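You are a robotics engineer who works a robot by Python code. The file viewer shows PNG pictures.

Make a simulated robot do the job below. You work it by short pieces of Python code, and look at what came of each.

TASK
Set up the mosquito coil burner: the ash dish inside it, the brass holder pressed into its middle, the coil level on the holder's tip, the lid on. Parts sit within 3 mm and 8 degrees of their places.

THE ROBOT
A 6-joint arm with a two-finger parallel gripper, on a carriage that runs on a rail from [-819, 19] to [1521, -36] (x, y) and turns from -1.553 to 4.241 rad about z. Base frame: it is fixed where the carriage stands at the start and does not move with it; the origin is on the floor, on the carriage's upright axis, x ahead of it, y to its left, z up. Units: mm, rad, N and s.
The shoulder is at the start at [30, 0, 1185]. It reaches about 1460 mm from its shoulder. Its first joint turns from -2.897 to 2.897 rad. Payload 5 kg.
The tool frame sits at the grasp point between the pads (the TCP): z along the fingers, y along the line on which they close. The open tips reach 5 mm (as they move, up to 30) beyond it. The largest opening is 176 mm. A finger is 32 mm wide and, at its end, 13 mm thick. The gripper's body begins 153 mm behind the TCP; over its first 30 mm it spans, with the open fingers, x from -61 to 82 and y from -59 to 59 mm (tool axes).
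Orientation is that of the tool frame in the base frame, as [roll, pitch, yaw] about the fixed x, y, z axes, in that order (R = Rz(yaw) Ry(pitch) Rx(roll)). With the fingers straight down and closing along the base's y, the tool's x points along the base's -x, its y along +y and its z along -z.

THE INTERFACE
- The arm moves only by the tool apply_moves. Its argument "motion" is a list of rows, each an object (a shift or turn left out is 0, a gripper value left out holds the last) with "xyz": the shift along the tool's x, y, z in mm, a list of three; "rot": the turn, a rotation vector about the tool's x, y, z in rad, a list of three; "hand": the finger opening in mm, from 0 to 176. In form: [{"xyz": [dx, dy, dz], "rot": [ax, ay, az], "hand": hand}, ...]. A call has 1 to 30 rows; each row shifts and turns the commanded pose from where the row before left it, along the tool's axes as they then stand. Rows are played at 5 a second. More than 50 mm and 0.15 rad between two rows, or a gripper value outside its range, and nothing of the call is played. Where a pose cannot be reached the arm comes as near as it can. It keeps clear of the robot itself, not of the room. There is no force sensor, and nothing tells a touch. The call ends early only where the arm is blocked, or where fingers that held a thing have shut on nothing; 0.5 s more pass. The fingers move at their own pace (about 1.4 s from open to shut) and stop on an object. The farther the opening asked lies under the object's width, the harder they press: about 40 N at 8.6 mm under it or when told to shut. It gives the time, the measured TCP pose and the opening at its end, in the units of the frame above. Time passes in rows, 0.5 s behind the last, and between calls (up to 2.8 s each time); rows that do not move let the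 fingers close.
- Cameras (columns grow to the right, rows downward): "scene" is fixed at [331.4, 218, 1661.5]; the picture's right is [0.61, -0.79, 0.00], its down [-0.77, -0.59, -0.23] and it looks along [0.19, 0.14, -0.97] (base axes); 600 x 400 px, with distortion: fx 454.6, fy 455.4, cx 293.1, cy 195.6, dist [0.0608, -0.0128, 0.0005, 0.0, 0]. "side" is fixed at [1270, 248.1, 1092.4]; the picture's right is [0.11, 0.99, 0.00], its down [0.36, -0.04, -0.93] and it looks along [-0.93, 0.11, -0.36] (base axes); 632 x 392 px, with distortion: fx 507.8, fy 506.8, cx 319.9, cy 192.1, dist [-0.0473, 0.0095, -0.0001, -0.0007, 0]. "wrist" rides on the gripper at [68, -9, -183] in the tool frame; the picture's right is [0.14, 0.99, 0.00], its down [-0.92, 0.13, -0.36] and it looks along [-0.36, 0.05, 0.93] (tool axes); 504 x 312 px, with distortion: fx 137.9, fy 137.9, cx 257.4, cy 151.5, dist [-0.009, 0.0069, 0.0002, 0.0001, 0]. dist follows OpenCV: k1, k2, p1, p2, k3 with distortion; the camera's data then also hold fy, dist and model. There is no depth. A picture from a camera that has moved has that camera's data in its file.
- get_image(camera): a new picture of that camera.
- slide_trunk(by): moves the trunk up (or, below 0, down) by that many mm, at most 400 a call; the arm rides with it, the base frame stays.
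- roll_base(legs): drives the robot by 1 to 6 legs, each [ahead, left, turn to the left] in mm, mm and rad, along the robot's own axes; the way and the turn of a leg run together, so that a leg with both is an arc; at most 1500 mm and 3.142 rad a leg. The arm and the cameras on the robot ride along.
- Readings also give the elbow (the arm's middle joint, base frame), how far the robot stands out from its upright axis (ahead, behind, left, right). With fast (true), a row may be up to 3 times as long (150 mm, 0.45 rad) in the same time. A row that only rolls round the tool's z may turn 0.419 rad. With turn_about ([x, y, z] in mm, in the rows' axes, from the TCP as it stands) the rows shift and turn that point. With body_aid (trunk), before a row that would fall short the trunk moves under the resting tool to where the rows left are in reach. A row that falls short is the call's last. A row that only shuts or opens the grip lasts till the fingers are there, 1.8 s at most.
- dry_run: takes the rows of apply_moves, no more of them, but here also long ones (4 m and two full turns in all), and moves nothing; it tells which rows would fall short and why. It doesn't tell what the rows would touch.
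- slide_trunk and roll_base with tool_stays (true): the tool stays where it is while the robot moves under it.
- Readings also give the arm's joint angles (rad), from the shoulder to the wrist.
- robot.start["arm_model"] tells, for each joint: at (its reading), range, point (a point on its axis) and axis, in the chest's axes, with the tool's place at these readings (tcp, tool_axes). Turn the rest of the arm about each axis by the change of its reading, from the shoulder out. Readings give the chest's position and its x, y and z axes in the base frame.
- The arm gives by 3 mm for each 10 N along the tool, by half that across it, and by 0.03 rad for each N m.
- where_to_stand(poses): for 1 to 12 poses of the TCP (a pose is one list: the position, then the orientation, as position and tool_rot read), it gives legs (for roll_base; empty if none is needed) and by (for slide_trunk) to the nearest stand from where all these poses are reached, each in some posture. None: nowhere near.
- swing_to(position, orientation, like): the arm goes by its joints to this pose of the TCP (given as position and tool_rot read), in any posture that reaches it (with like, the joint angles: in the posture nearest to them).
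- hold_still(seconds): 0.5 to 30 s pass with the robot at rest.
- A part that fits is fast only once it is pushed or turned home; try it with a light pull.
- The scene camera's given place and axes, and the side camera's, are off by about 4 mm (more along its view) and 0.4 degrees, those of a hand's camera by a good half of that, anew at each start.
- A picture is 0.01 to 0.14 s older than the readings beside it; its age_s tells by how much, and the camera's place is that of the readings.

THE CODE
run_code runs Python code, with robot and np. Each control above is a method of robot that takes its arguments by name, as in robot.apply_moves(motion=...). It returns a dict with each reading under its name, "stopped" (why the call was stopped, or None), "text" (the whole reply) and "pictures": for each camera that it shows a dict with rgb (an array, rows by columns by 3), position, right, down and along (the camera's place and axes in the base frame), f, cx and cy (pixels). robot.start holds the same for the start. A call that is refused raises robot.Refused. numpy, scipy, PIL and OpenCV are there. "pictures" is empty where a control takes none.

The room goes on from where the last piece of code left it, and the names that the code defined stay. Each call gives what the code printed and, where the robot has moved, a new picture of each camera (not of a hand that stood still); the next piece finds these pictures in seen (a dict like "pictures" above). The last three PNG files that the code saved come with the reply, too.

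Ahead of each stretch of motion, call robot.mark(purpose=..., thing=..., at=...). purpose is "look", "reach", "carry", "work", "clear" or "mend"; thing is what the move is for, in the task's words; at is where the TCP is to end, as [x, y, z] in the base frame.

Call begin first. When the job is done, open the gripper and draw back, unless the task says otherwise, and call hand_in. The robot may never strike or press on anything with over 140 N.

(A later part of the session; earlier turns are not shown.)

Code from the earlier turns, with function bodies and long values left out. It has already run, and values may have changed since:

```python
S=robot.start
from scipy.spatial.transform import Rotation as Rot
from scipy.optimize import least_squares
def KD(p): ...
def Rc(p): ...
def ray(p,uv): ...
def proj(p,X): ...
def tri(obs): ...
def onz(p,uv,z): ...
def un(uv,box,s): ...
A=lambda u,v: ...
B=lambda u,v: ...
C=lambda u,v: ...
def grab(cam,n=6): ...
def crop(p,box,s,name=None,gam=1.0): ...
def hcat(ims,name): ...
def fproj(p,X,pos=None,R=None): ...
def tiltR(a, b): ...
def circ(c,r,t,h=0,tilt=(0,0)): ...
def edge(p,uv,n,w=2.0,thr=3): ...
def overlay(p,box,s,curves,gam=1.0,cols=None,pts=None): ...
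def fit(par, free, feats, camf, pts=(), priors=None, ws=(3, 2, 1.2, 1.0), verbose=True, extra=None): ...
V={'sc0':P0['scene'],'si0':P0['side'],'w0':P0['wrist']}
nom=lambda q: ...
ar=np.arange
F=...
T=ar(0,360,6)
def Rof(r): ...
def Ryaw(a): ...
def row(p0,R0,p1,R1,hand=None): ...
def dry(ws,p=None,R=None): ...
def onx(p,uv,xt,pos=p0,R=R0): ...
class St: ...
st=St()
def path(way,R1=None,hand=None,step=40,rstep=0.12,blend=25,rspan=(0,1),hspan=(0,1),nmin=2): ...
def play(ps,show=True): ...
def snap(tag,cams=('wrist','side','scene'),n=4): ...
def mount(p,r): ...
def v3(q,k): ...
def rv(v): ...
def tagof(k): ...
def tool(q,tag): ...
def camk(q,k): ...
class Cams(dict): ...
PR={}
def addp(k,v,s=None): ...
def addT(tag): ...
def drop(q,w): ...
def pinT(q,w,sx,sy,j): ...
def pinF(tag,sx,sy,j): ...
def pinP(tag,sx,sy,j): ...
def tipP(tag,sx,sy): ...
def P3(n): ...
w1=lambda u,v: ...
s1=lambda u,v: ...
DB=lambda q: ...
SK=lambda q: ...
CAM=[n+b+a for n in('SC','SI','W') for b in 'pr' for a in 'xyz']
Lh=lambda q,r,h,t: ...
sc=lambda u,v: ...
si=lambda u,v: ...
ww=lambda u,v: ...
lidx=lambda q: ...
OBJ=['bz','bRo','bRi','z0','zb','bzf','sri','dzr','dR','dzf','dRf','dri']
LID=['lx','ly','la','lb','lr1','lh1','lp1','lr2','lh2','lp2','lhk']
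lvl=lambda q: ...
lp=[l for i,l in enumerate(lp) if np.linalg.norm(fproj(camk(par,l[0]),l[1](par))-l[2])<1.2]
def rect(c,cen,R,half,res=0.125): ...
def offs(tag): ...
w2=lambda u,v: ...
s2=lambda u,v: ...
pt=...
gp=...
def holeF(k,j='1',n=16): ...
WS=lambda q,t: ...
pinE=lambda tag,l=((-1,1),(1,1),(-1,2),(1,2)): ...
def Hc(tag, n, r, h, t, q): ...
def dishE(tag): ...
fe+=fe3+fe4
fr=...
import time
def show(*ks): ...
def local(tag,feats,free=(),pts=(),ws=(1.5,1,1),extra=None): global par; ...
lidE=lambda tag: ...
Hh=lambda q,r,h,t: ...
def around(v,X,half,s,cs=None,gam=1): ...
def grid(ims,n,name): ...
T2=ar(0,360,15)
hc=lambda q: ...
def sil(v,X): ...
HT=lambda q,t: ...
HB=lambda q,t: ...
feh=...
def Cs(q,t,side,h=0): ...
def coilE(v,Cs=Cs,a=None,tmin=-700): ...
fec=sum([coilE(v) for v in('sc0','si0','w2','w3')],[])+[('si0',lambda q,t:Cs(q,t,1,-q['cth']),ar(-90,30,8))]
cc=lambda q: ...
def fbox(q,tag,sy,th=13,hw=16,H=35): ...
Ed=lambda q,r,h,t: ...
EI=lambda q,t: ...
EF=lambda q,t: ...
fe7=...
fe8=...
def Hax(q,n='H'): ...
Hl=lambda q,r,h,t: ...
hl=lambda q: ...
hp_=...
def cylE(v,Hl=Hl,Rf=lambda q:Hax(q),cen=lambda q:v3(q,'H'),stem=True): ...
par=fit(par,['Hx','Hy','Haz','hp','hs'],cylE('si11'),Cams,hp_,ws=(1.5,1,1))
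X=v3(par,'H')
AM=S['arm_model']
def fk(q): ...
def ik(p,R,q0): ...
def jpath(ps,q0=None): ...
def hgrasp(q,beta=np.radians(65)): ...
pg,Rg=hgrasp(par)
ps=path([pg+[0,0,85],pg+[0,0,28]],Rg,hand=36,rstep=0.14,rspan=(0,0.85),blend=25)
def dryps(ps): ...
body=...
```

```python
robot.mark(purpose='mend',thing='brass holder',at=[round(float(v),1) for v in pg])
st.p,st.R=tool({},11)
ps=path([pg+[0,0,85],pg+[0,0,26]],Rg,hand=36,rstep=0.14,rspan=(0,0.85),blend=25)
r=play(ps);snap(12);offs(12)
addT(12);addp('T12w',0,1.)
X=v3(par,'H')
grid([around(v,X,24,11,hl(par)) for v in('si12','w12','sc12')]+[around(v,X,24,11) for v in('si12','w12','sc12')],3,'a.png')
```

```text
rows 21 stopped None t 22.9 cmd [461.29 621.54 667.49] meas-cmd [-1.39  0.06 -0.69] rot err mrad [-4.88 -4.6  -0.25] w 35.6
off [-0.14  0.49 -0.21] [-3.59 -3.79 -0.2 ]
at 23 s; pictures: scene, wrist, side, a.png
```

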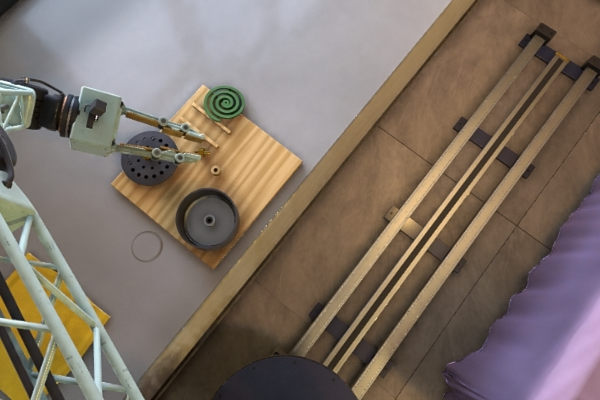

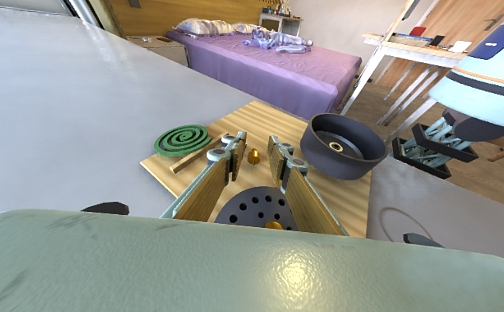

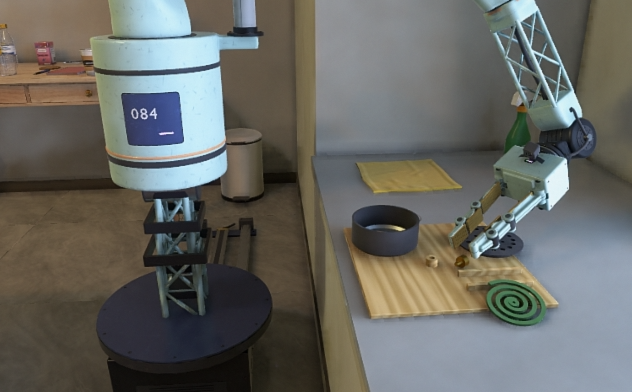

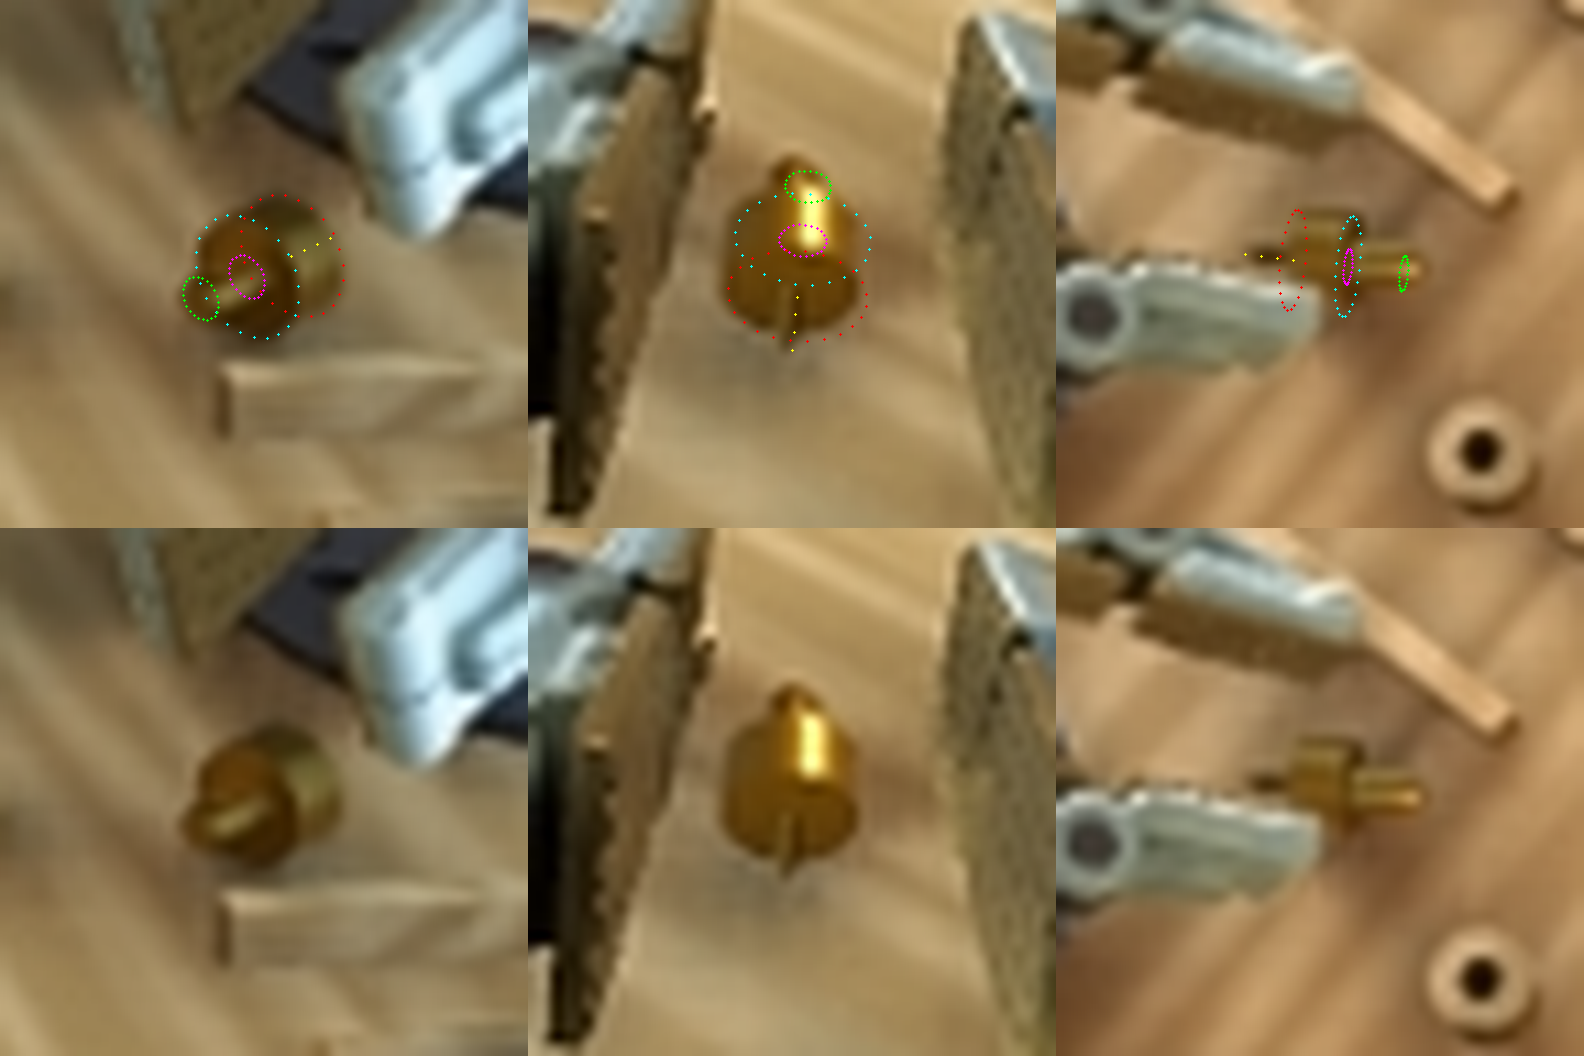

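```python
class Tr(dict):
    def __init__(s,d): super().__init__(d);s.used=set()
    def __getitem__(s,k): s.used.add(k);return dict.__getitem__(s,k)
    def get(s,k,d=None): s.used.add(k);return dict.get(s,k,d)
def fit(par,free,feats,camf,pts=(),priors=None,ws=(3,2,1.2,1.0),verbose=True,extra=None,it=4):
    par=dict(par);priors=priors or {};free=list(dict.fromkeys(free));ix={k:i for i,k in enumerate(free)}
    for w in ws:
        M=[];cams=camf(par)
        for v,fn,t in feats:
            t=np.array(t,float)
            if not len(t): M.append(None);continue
            p=cams[v];uv=fproj(p,fn(par,t));d=fproj(p,fn(par,t+0.01))-uv
            n=np.c_[-d[:,1],d[:,0]];n/=np.linalg.norm(n,axis=1)[:,None]
            m,ok,g=edge(V[v],uv,n,w)
            if not ok.any(): M.append(None);continue
            M.append(lambda q,c,v=v,fn=fn,t=t[ok],m=m[ok],n=n[ok]:((fproj(c[v],fn(q,t),c[v]['position'],c[v]['R'])-m)*n).sum(1)/0.3)
        for v,fn,uv,sg in pts: M.append(lambda q,c,v=v,fn=fn,uv=uv,sg=sg:(fproj(c[v],fn(q),c[v]['position'],c[v]['R'])-uv).ravel()/sg)
        G=[(m,True) for m in M if m]
        if extra: G.append((lambda q,c:np.array(extra(q)),False))
        dep={k:[] for k in free}
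        for j,(m,_) in enumerate(G):
            q=Tr(par);m(q,camf(q))
            for k in q.used&set(free): dep[k].append(j)
        for _ in range(it):
            c=camf(par);r0=[m(par,c) for m,_ in G];o=np.r_[0,np.cumsum([len(r) for r in r0])]
            J=np.zeros((o[-1],len(free)))
            for k in free:
                q=dict(par);q[k]+=1e-5;c=camf(q)
                for j in dep[k]: J[o[j]:o[j+1],ix[k]]=(G[j][0](q,c)-r0[j])/1e-5
            r=np.concatenate(r0);W=np.concatenate([1/(1+(x/1.5)**2) if rb else np.ones(len(x)) for x,(_,rb) in zip(r0,G)])
            Hs=J.T@(W[:,None]*J)+1e-6*np.eye(len(free));g=J.T@(W*r)
            for k,(m_,s) in priors.items():
                if k in ix: Hs[ix[k],ix[k]]+=1/s**2;g[ix[k]]+=(par[k]-m_)/s**2
            dx=-np.linalg.solve(Hs,g)
            for k in free: par[k]=float(par[k]+dx[ix[k]])
    sd=np.sqrt(np.diag(np.linalg.inv(Hs)));fit.sd=dict(zip(free,sd));c=camf(par)
    fit.rms=[round(float(np.sqrt((m(par,c)**2).mean())),1) if m else None for m in M]
    if verbose:
        print(', '.join(f'{k}={par[k]:.{4 if s<0.05 else 2}f}±{s:.{4 if s<0.05 else 2}f}' for k,s in zip(free,sd)));print('rms',fit.rms)
    return par
def addT(tag):
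    for a in 'xyz': addp(f'T{tag}p'+a,0.,.5);addp(f'T{tag}r'+a,0.,.001)
    return [f'T{tag}{b}{a}' for b in 'pr' for a in 'xyz']
for k in PR:
    if k[0]=='T' and k[-2]=='p': PR[k]=(0,.5)
pinX=lambda v,tag,l=((-1,1),(1,1),(-1,2),(1,2)),sx=1:[(v,pinF(tag,sx,sy,j),ar(0,360,45)) for sy,j in l]
fe11=pinE(11)+lidE(11)+[('w11',F['bi'],ar(-120,100,6)),('w11',EI,ar(0,360,30))]
fe12=pinX('sc12',12)+pinX('si12',12)+[('w12',F['bi'],ar(30,170,8)),('w12',F['bo'],ar(250,350,8)),('w12',F['bb'],ar(30,150,8)),('w12',EI,ar(0,360,30))]+coilE('w12')+[('w12',holeF(k),ar(0,360,90)) for k in range(16) if 240<(par['lp1']+k*22.5)%360<360]
FE=fe+fe7+fe8+fe11+fe12+fec+feh
PT=[p for p in pt if not np.allclose(p[1](par),v3(par,'ht'))]+gp+lp
ALL=lambda:[k for k in par if k in PR]+fr+OBJ+LID+['Ex','Ey','Ez','hr','hh','ha','hb','ca','cb','cr0','cp','cw','cth']
used=lambda tags:[k for k in ALL() if not(k[0]=='T' and int(''.join(c for c in k if c.isdigit())) not in tags)]
t0=time.time()
par=fit(par,used((0,1,2,3,4,7,8,11,12)),FE,Cams,PT,PR,ws=(1.5,1.1,1),extra=lvl,verbose=False,it=3);print(time.time()-t0)
show('bx','by','bz','bzs','Ez','zb','bRi','gtz','gz','T12px','T12py','T12pz','T12rx','T12ry','T12rz',*CAM[12:]);show('ccx','ccy','ccz','ca','cb','cr0','cp','cw','cth','htz','hh')
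cs=[F['bo'](par,T),F['bi'](par,T),EI(par,T2),Lh(par,par['lr1'],par['lh1'],par['lp1']+ar(16)*22.5)]+cc(par)[:2]+[np.concatenate([pinF(12,1,sy,j)(par,T2) for sy in(-1,1) for j in(1,2)])]+fbox(par,12,1)[:1]+fbox(par,12,-1)[:1]
overlay(camk(par,'w12'),(130,90,400,240),5,cs).save('a.png')
hcat([overlay(camk(par,'sc12'),(130,105,230,185),8,cs),overlay(camk(par,'si12'),(440,190,530,280),8,cs)],'b.png')
```

```text
4.3524699211120605
bx=357.65, by=481.65, bz=669.16, bzs=634.67, Ez=634.31, zb=612.92, bRi=63.79, gtz=28.49, gz=-65.96, T12px=-0.3458, T12py=-0.2204, T12pz=-0.1619, T12rx=0.001144, T12ry=-0.001141, T12rz=-0.002041, Wpx=0.1897, Wpy=0.4972, Wpz=0.5106, Wrx=0.002514, Wry=-0.002411, Wrz=-0.00014 | sd [0.285, 0.239, 0.502, 0.55, 0.545, 0.845, 0.072, 0.559, 0.538, 0.294, 0.368, 0.309, 0.001, 0.001, 0.001, 0.239, 0.17, 0.563, 0.001, 0.001, 0.001]
ccx=608.73, ccy=641.63, ccz=620.01, ca=0.2026, cb=-0.003138, cr0=44.73, cp=14.12, cw=7.47, cth=4.38, htz=639.50, hh=12.10 | sd [0.28, 0.28, 0.48, 0.002, 0.002, 0.074, 0.051, 0.073, 0.239, 0.498, 0.242]
at 23 s; pictures: a.png, b.png
```

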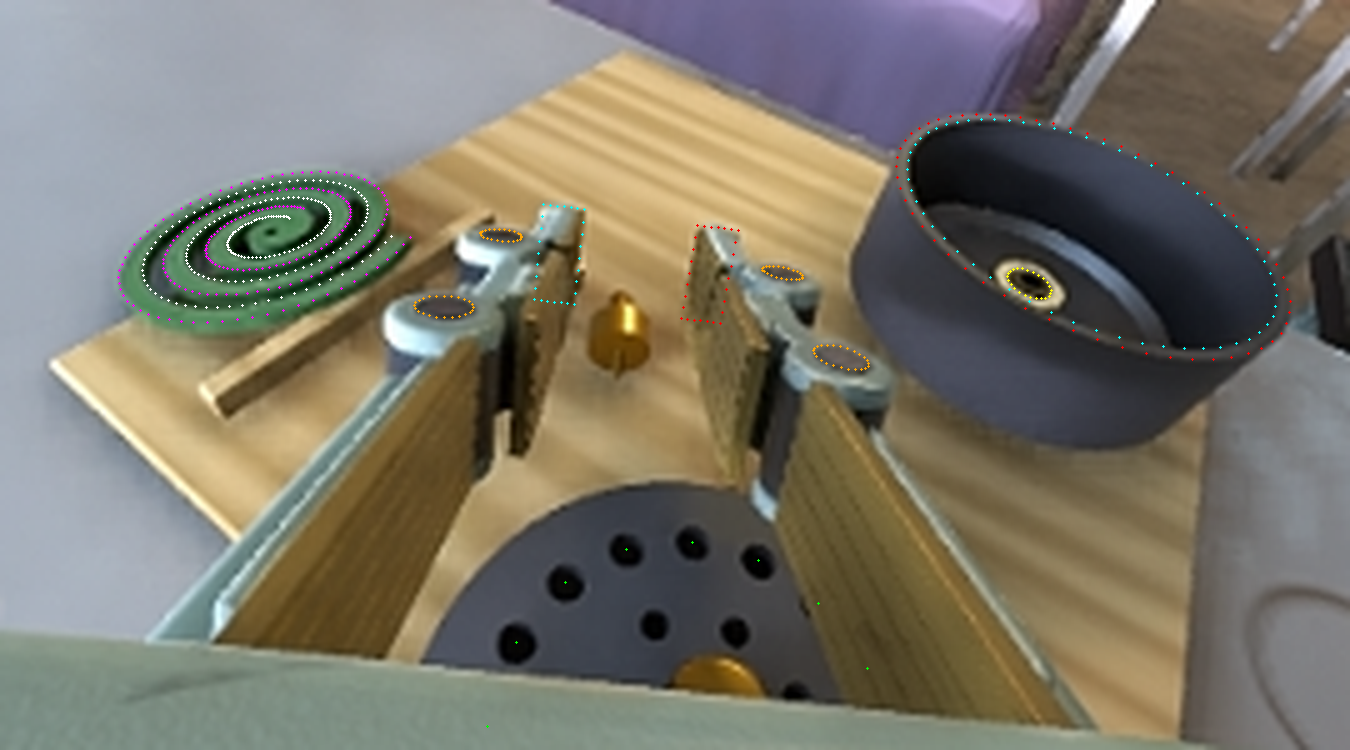

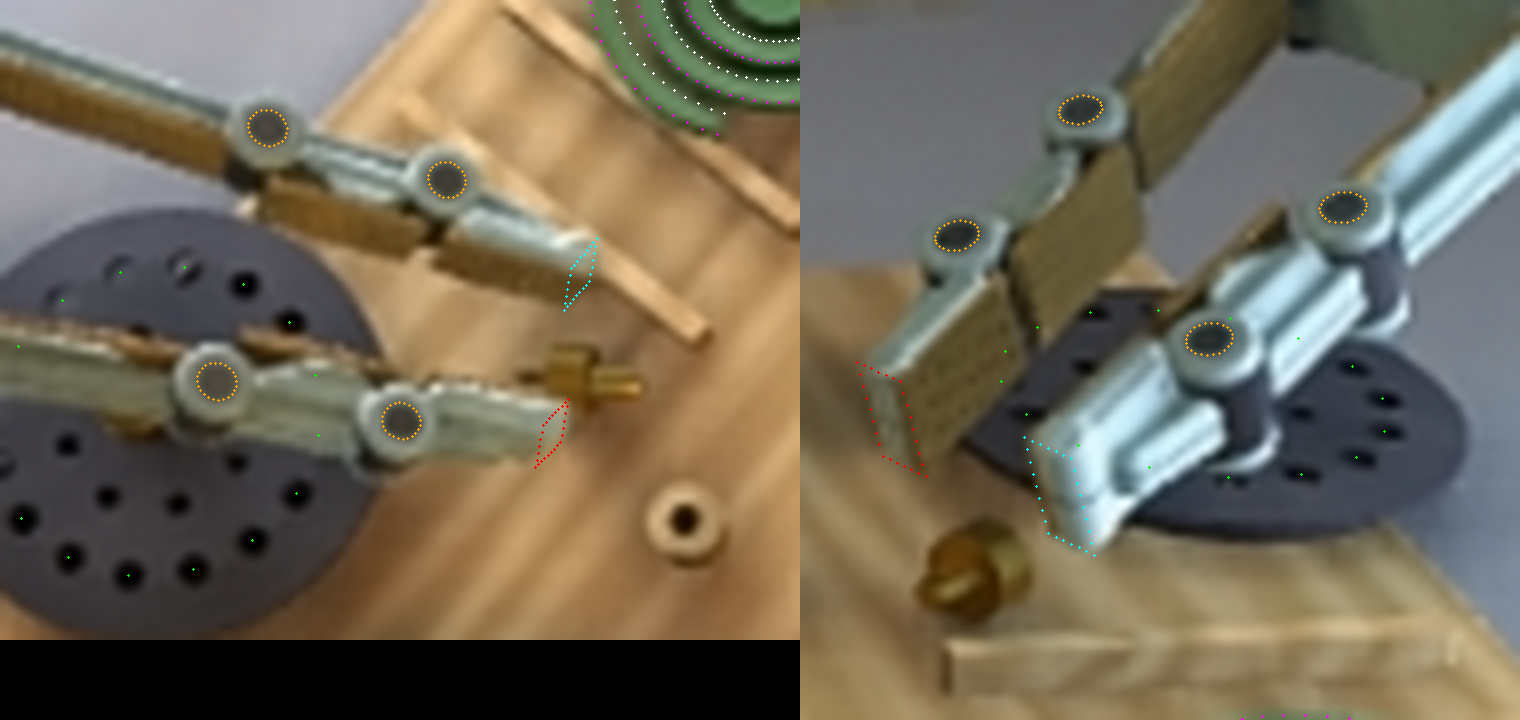

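```python
bx=around.box
hp2=[('w12',lambda q:Hl(q,0,6+q['hp'],0),un((787-528,877-528),bx['w12'][:2],11),.6),
('sc12',lambda q:Hl(q,0,-6-q['hs'],0),un((1423-1056,795-528),bx['sc12'][:2],11),.4),('sc12',lambda q:Hl(q,0,6+q['hp'],0),un((1248-1056,779-528),bx['sc12'][:2],11),.6)]
par['Hz']=par['zb']+11
par=fit(par,['Hx','Hy','Haz','hs'],[],Cams,hp_+hp2,ws=(1,))
def rodE(v,Hl,Rf,cen,r,hs_):
    d=Rf(par).T@(camk(par,v)['position']-cen(par));a=np.degrees(np.arctan2(d[1],d[0]))
    return [(v,(lambda q,t,a=a+s_:np.concatenate([Hl(q,q[r],h,a) for h in t])),np.array(hs_,float)) for s_ in(-90,90)]
E=cylE('si12')+cylE('w12')+rodE('sc12',Hl,Hax,P3('H'),'hsr',[-10,-13,-16,-18])
par=fit(par,['Hx','Hy','Hz','Haz','Hel','hp','hs','hsr'],E,Cams,hp_+hp2,ws=(1.5,1,1))
X=v3(par,'H')
grid([around(v,X,16,16,hl(par)) for v in('si12','w12','sc12')],3,'a.png');print(np.degrees(par['Haz']),tool(par,12)[0],hgrasp(par)[0])
```

```text
Hx=472.53±0.50, Hy=605.04±0.55, Haz=2.1427±0.0284, hs=14.66±1.21
rms [0.5, 0.8, 0.6, 1.2, 0.2, 0.7, 0.4]
Hx=472.73±0.13, Hy=604.44±0.14, Hz=624.74±0.14, Haz=2.1276±0.0123, Hel=-0.0090±0.0163, hp=11.48±0.66, hs=14.53±0.94, hsr=1.98±0.29
rms [1.1, 0.3, 0.5, 1.2, 0.7, 0.9, 1.6, 0.3, 0.4, 1.2, 0.1, 0.5, 0.3, 0.9, 0.2, 0.6, 0.3]
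121.90306540642146 [460.8  621.8  667.12] [462.2  621.36 642.23]
at 23 s; pictures: a.png
```

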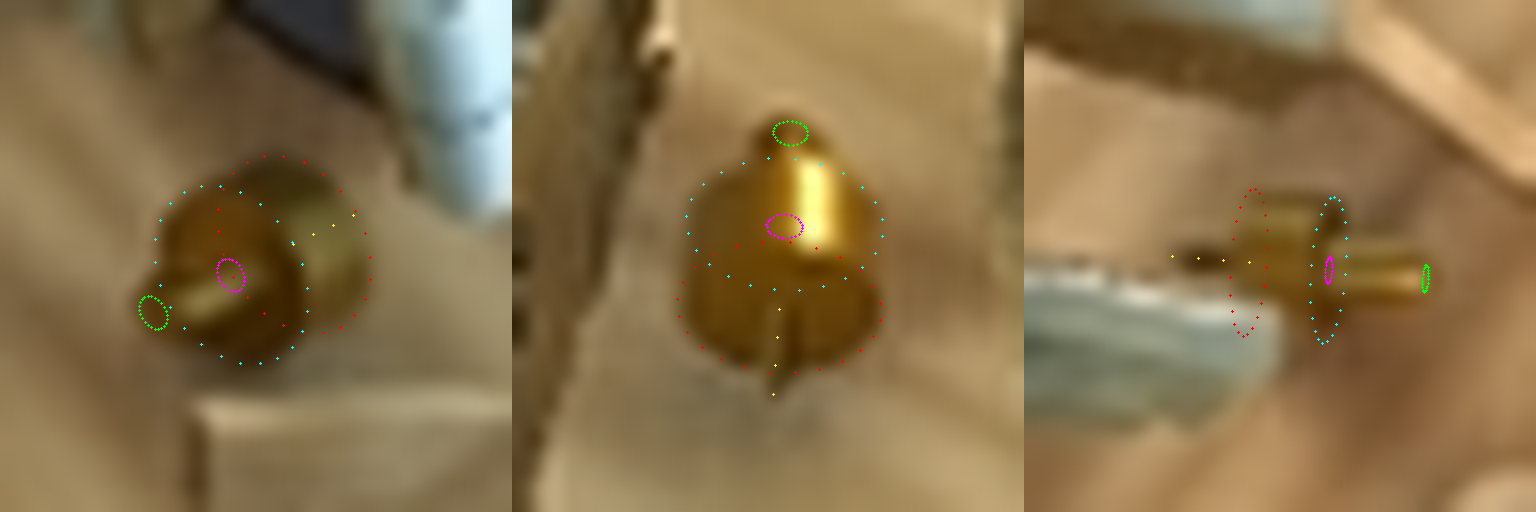

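```python
par['hsr']=4.0
pg,Rg=hgrasp(par);pg[2]=642.0
tg=pg-np.array([-0.5,0.2,-0.3])
ps=path([tg],Rg,step=9,nmin=4);ps.append((tg,Rg,15))
r=play(ps);snap(13);offs(13)
sideE=lambda tag:[(f'w{tag}',F['bi'],ar(30,170,8)),(f'w{tag}',F['bo'],ar(250,350,8)),(f'w{tag}',F['bb'],ar(30,150,8))]+coilE(f'w{tag}')
local(13,pinX('sc13',13)+pinX('si13',13)+sideE(13))
X=v3(par,'H')
grid([around(v,X,20,13,hl(par)+fbox(par,13,1)[:1]+fbox(par,13,-1)[:1]) for v in('si13','w13','sc13')]+[around(v,X,20,13) for v in('si13','w13','sc13')],3,'a.png')
```

```text
rows 5 stopped None t 24.8 cmd [462.7  621.16 642.3 ] meas-cmd [ 1.5  -1.46  0.1 ] rot err mrad [-1.26  1.   -1.27] w 22.2
off [ 2.29 -1.69  0.38] [-1.94  0.87 -0.62]
T13px=-0.90±0.09, T13py=0.23±0.09, T13pz=-1.24±0.07, T13rx=0.0012±0.0007, T13ry=-0.0017±0.0006, T13rz=-0.0011±0.0006, T13w=-1.55±0.27
rms [1.2, 1.4, 0.9, 1.3, 0.6, 0.5, 0.3, 0.6, 0.5, 1.2, 0.8, 0.8, 0.5]
tool [464.08 619.7  641.44] [-1183.31   658.15  1854.83]
at 25 s; pictures: scene, wrist, side, a.png
```

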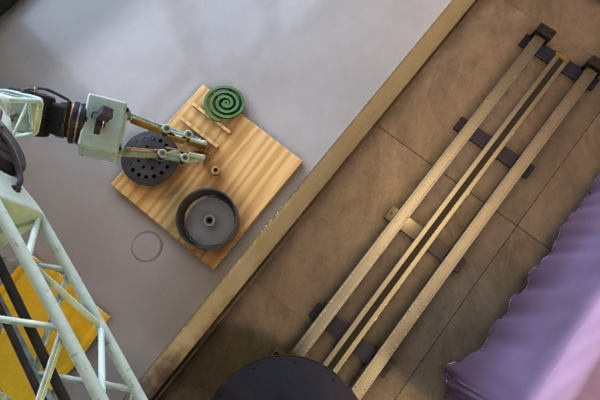

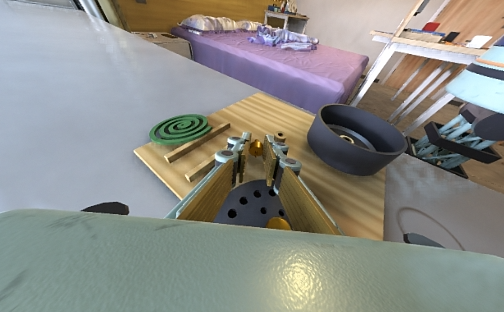

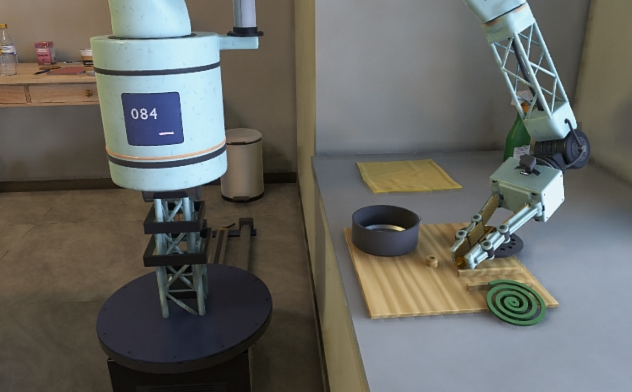

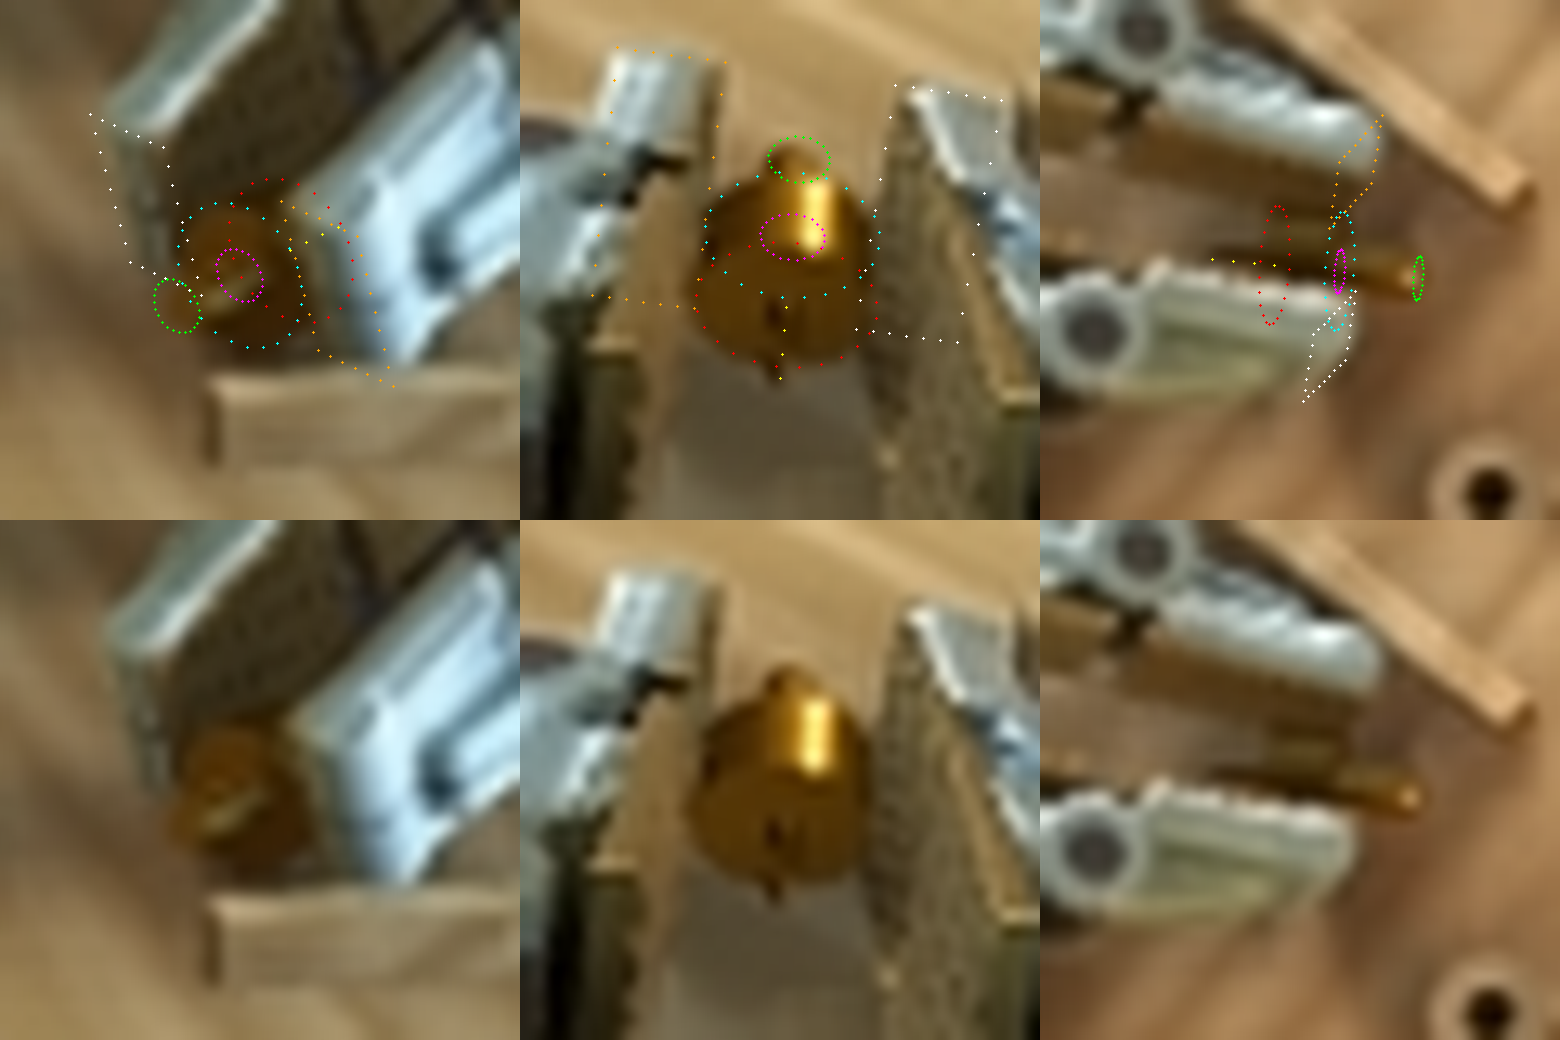

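```python
robot.mark(purpose='mend',thing='brass holder',at=[370,465,725])
r=play(path([st.p+[0,0,45]],step=13));snap(14);offs(14)
local(14,pinX('sc14',14)+pinX('si14',14)+sideE(14))
# holder in the tool frame: centre G, pitch Gp (angle of its axis from -z toward -x), yaw Gq
T_,R=tool(par,13);g=R.T@(v3(par,'H')-T_);a=R.T@Hax(par)[:,2];print(g,a)
par.update(Gx=g[0],Gy=0,Gz=g[2],Gp=np.radians(25),Gq=0)
def Gax(q):
    a=np.array([-np.sin(q['Gp'])*np.cos(q['Gq']),np.sin(q['Gq']),-np.cos(q['Gp'])*np.cos(q['Gq'])]);u=np.cross([0,1.,0],a);u/=np.linalg.norm(u);return np.c_[u,np.cross(a,u),a]
def Gm(tag):
    Rf=lambda q:tool(q,tag)[1]@Gax(q)
    cen=lambda q:tool(q,tag)[0]+tool(q,tag)[1]@v3(q,'G')
    return (lambda q,r,h,t:circ((0,0,0),r,t,h)@Rf(q).T+cen(q)),Rf,cen
def gl(q,tag):
    Hl=Gm(tag)[0];return [Hl(q,q['hr'],6,T2),Hl(q,q['hr'],-6,T2),np.concatenate([Hl(q,0,6+h,0) for h in np.linspace(0,q['hp'],4)]),Hl(q,q['hsr'],-6-q['hs'],T2),Hl(q,q['hsr'],-6,T2)]
X=Gm(14)[2](par)
grid([around(v,X,20,13,gl(par,14)) for v in('si14','w14','sc14')]+[around(v,X,20,13) for v in('si14','w14','sc14')],3,'a.png')
```

```text
rows 6 stopped None t 26.4 cmd [462.7  621.16 687.3 ] meas-cmd [-0.8  -0.16 -0.2 ] rot err mrad [-0.41  1.53 -0.27] w 22.2
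off [-0.13 -0.3  -0.2 ] [0.32 2.18 0.52]
T14px=-1.05±0.09, T14py=-0.32±0.08, T14pz=-1.12±0.09, T14rx=0.0007±0.0008, T14ry=-0.0015±0.0006, T14rz=-0.0008±0.0005, T14w=-1.30±0.25
rms [1.2, 0.7, 0.5, 0.5, 0.4, 0.4, 0.5, 0.5, 0.6, 1.6, 1.1, 0.7, 0.6]
tool [461.51 620.54 685.98] [-1181.56   656.56  1857.39]
[-7.76  0.7  22.93] [-0.43  0.   -0.9 ]
at 26 s; pictures: scene, wrist, side, a.png
```

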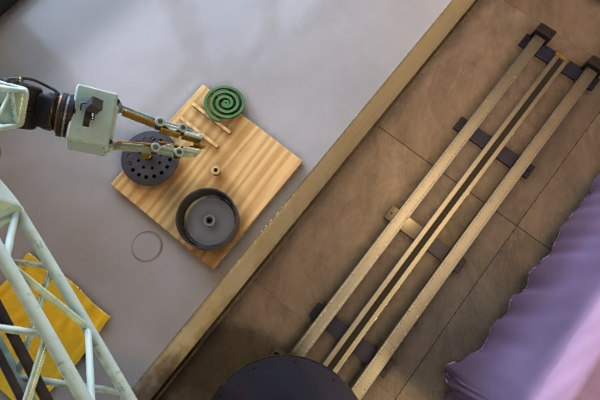

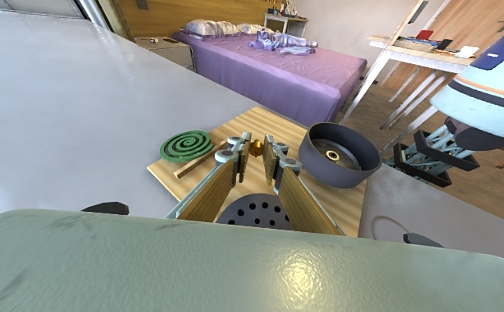

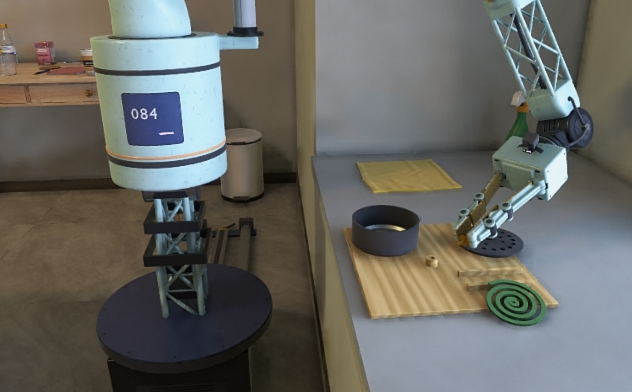

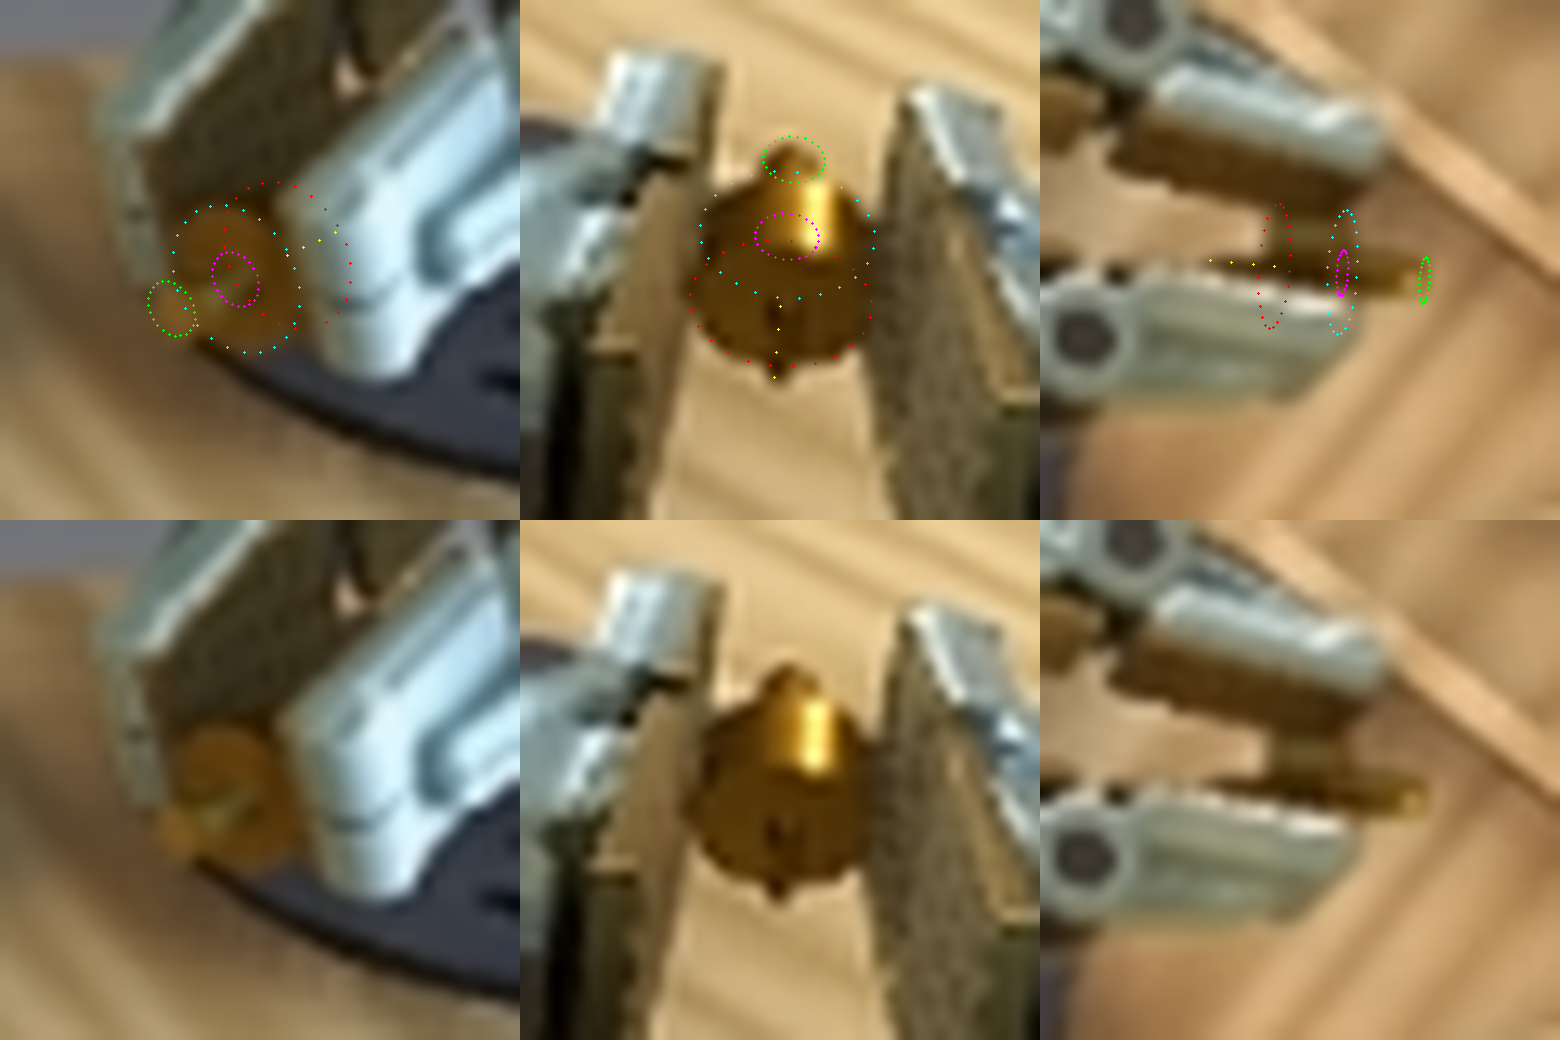

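```python
def Rup(az):
    # tool attitude with the holder upright, hand leaning toward azimuth az
    G=Gax(par);u=np.array([np.cos(az),np.sin(az),0]);s=np.sign(G[0,0])
    W=np.c_[s*u,np.cross([0,0,1.],s*u),[0,0,1.]];return W@G.T
def tcp_for(cen,R): return np.array(cen,float)-R@v3(par,'G')
for az in(302,330,0):
    R1=Rup(np.radians(az));p1=tcp_for([par['bx'],par['by'],700],R1)
    ps=path([st.p+[-10,-15,55],p1+[5,8,18],p1],R1,rstep=0.12,rspan=(0,0.92),blend=35)
    J=jpath(ps);print(az,len(ps),p1,R1[:,2],R1[:,0],'\n',J[[0,len(J)//2,-1]],np.abs(np.diff(J,axis=0)).max(0),dryps(ps))
    print([round((body@R.T+p)[:,2].min()) for p,R,_ in ps])
```

```text
302 16 [366.51 467.47 717.5 ] [-0.22  0.36 -0.91] [ 0.48 -0.77 -0.42] 
 [[-1.26  1.42 -0.    1.22 -0.75  1.44 -0.37]
 [-1.03  0.96  0.    2.   -0.52  0.29 -0.59]
 [-0.7   1.01  0.    2.3   2.05  0.49 -3.51]] [0.07 0.08 0.   0.11 1.36 0.15 1.42] would fall short: row 11, 12, 13, 14 (row 11: the arm can't take that pose from this posture; short by 6.0 mm and 0.052 rad; another posture of the arm reaches the last pose; with body_aid the robot looks for a place from which the rows are in reach)
[665, 676, 688, 699, 706, 708, 707, 707, 708, 709, 707, 705, 703, 699, 689, 684]
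330 17 [372.13 473.29 717.5 ] [-0.37  0.21 -0.91] [ 0.78 -0.45 -0.42] 
 [[-1.27  1.42  0.    1.22 -0.75  1.44 -0.39]
 [-1.05  0.98  0.    1.92 -0.5   0.43 -0.9 ]
 [-0.72  1.01 -0.    2.14  1.26  0.43 -3.17]] [0.06 0.08 0.   0.1  0.49 0.13 0.57] would fall short: row 15 (row 15: joint 6 at its end (1 is at the shoulder); short by 5.0 mm and 0.035 rad; another posture of the arm reaches the last pose; with body_aid the robot looks for a place from which the rows are in reach)
[664, 673, 684, 694, 701, 704, 705, 704, 705, 705, 707, 705, 703, 702, 698, 689, 684]
0 18 [374.37 481.65 717.5 ] [-0.42  0.   -0.91] [ 0.91  0.   -0.42] 
 [[-1.27  1.43  0.    1.22 -0.76  1.45 -0.39]
 [-1.05  0.99  0.    1.9  -0.44  0.47 -1.31]
 [-0.78  1.03  0.    1.99  0.63  0.53 -2.97]] [0.05 0.07 0.   0.1  0.24 0.12 0.33] every row is in reach
[664, 671, 680, 689, 697, 701, 702, 702, 702, 702, 704, 704, 703, 702, 700, 697, 688, 684]
at 26 s; pictures: scene, wrist, side
```

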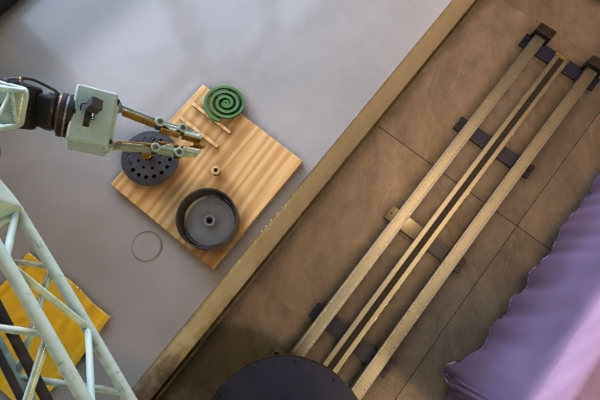

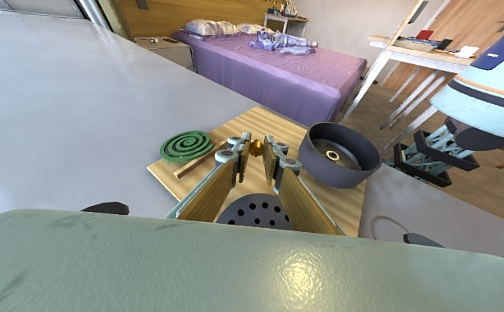

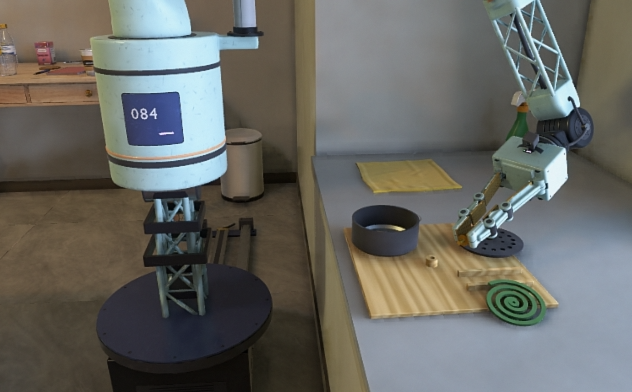

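```python
def wpath(way,R1,qlike,n=None,blend=35,rspan=(0,1),hand=None,step=40,rstep=0.12):
    ps=path(way,R1,rstep=rstep,rspan=rspan,blend=blend,step=step,hand=hand,nmin=n or 2)
    n=len(ps);k=np.arange(n)+.5;v=np.minimum(1,np.minimum(k,n-k)/2.0+0.1);u=np.cumsum(v/v.sum());u=np.clip((u-rspan[0])/(rspan[1]-rspan[0]),0,1)
    q0=ik(st.p,st.R,np.array(st.last['joint angles']));q1=ik(ps[-1][0],R1,np.array(qlike,float));out=[];J=[]
    for (p,_,h),x in zip(ps,u):
        q=q0+(q1-q0)*x
        def f(a):
            qq=q.copy();qq[[0,1,3]]=a;return fk(qq)[0]-p
        q[[0,1,3]]=least_squares(f,q[[0,1,3]]).x;J.append(q);out.append((p,Rot.from_matrix(fk(q)[1]).as_matrix(),h))
    out[-1]=(out[-1][0],R1,out[-1][2])
    return out,np.array(J)
R1=Rup(np.radians(302));p1=tcp_for([par['bx'],par['by'],698],R1)
ps,J=wpath([st.p+[-12,-18,55],p1+[4,7,18],p1],R1,[-.7,1.01,0,2.3,-1.09,-.49,-.37],rstep=0.11)
print(J);print(dryps(ps));print([round((body@R.T+p)[:,2].min()) for p,R,_ in ps])
print([round(float(np.linalg.norm(Rot.from_matrix(a[1].T@b[1]).as_rotvec())),3) for a,b in zip(ps,ps[1:])])
print(fk(J[-1])[2])
```

```text
[[-1.27  1.42 -0.    1.23 -0.77  1.44 -0.38]
 [-1.27  1.35 -0.    1.34 -0.79  1.33 -0.38]
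 [-1.27  1.27 -0.    1.47 -0.81  1.19 -0.38]
 [-1.26  1.2  -0.    1.58 -0.83  1.05 -0.38]
 [-1.24  1.14 -0.    1.69 -0.86  0.91 -0.38]
 [-1.22  1.08 -0.    1.79 -0.88  0.77 -0.38]
 [-1.19  1.04 -0.    1.87 -0.9   0.64 -0.38]
 [-1.15  1.   -0.    1.95 -0.92  0.5  -0.38]
 [-1.1   0.97 -0.    2.02 -0.95  0.36 -0.38]
 [-1.05  0.95 -0.    2.08 -0.97  0.22 -0.38]
 [-0.99  0.94 -0.    2.14 -0.99  0.09 -0.38]
 [-0.93  0.93 -0.    2.19 -1.02 -0.05 -0.38]
 [-0.86  0.94 -0.    2.24 -1.04 -0.19 -0.38]
 [-0.79  0.96 -0.    2.28 -1.06 -0.33 -0.38]
 [-0.73  1.   -0.    2.3  -1.08 -0.44 -0.37]
 [-0.7   1.02 -0.    2.3  -1.09 -0.49 -0.37]]
every row is in reach
[665, 675, 688, 699, 705, 707, 706, 706, 705, 705, 705, 705, 701, 697, 687, 682]
[0.093, 0.111, 0.111, 0.109, 0.108, 0.109, 0.111, 0.113, 0.116, 0.119, 0.123, 0.128, 0.134, 0.118, 0.05]
[[  30.      0.   1007.5 ]
 [  30.      0.   1185.5 ]
 [ 156.52  107.22 1287.84]
 [ 469.84  372.56 1488.37]
 [ 483.67  384.19 1332.35]
 [ 441.07  348.15 1017.32]
 [ 425.4   373.23  953.87]]
at 26 s; pictures: scene, wrist, side
```

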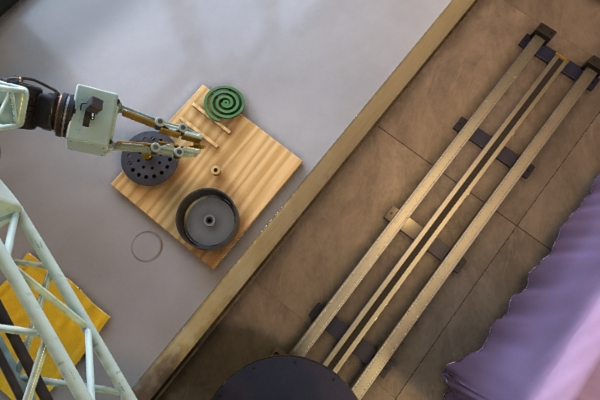

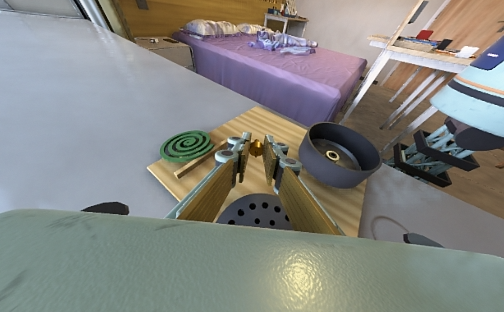

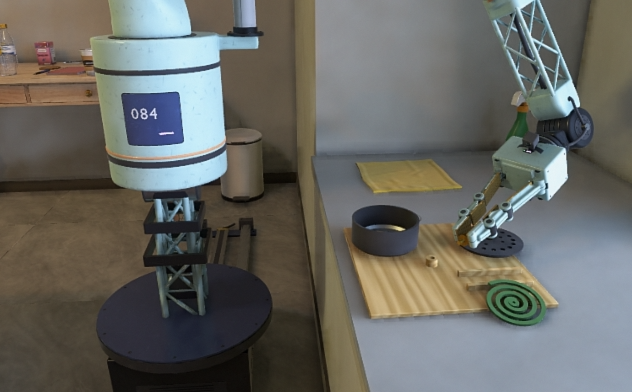

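```python
robot.mark(purpose='carry',thing='brass holder',at=[round(float(v),1) for v in tcp_for([par['bx'],par['by'],643],R1)])
r=play(ps);snap(15);offs(15);print(r['joint angles'])
addT(15);addp('T15w',0,1.5)
X=Gm(15)[2](par)
grid([around(v,X,24,11,gl(par,15)) for v in('si15','w15','sc15')]+[around(v,X,24,11,gam=.7) for v in('si15','w15','sc15')],3,'a.png')
```

```text
rows 16 stopped None t 30.2 cmd [366.51 467.47 715.5 ] meas-cmd [ 0.49 -1.27 -1.4 ] rot err mrad [-2.9  -3.53  2.62] w 22.2
off [ 0.65 -1.09 -1.65] [-2.65 -3.53  2.14]
[-0.703, 1.018, 0.0, 2.302, -1.082, -0.489, -0.386]
at 30 s; pictures: scene, wrist, side, a.png
```

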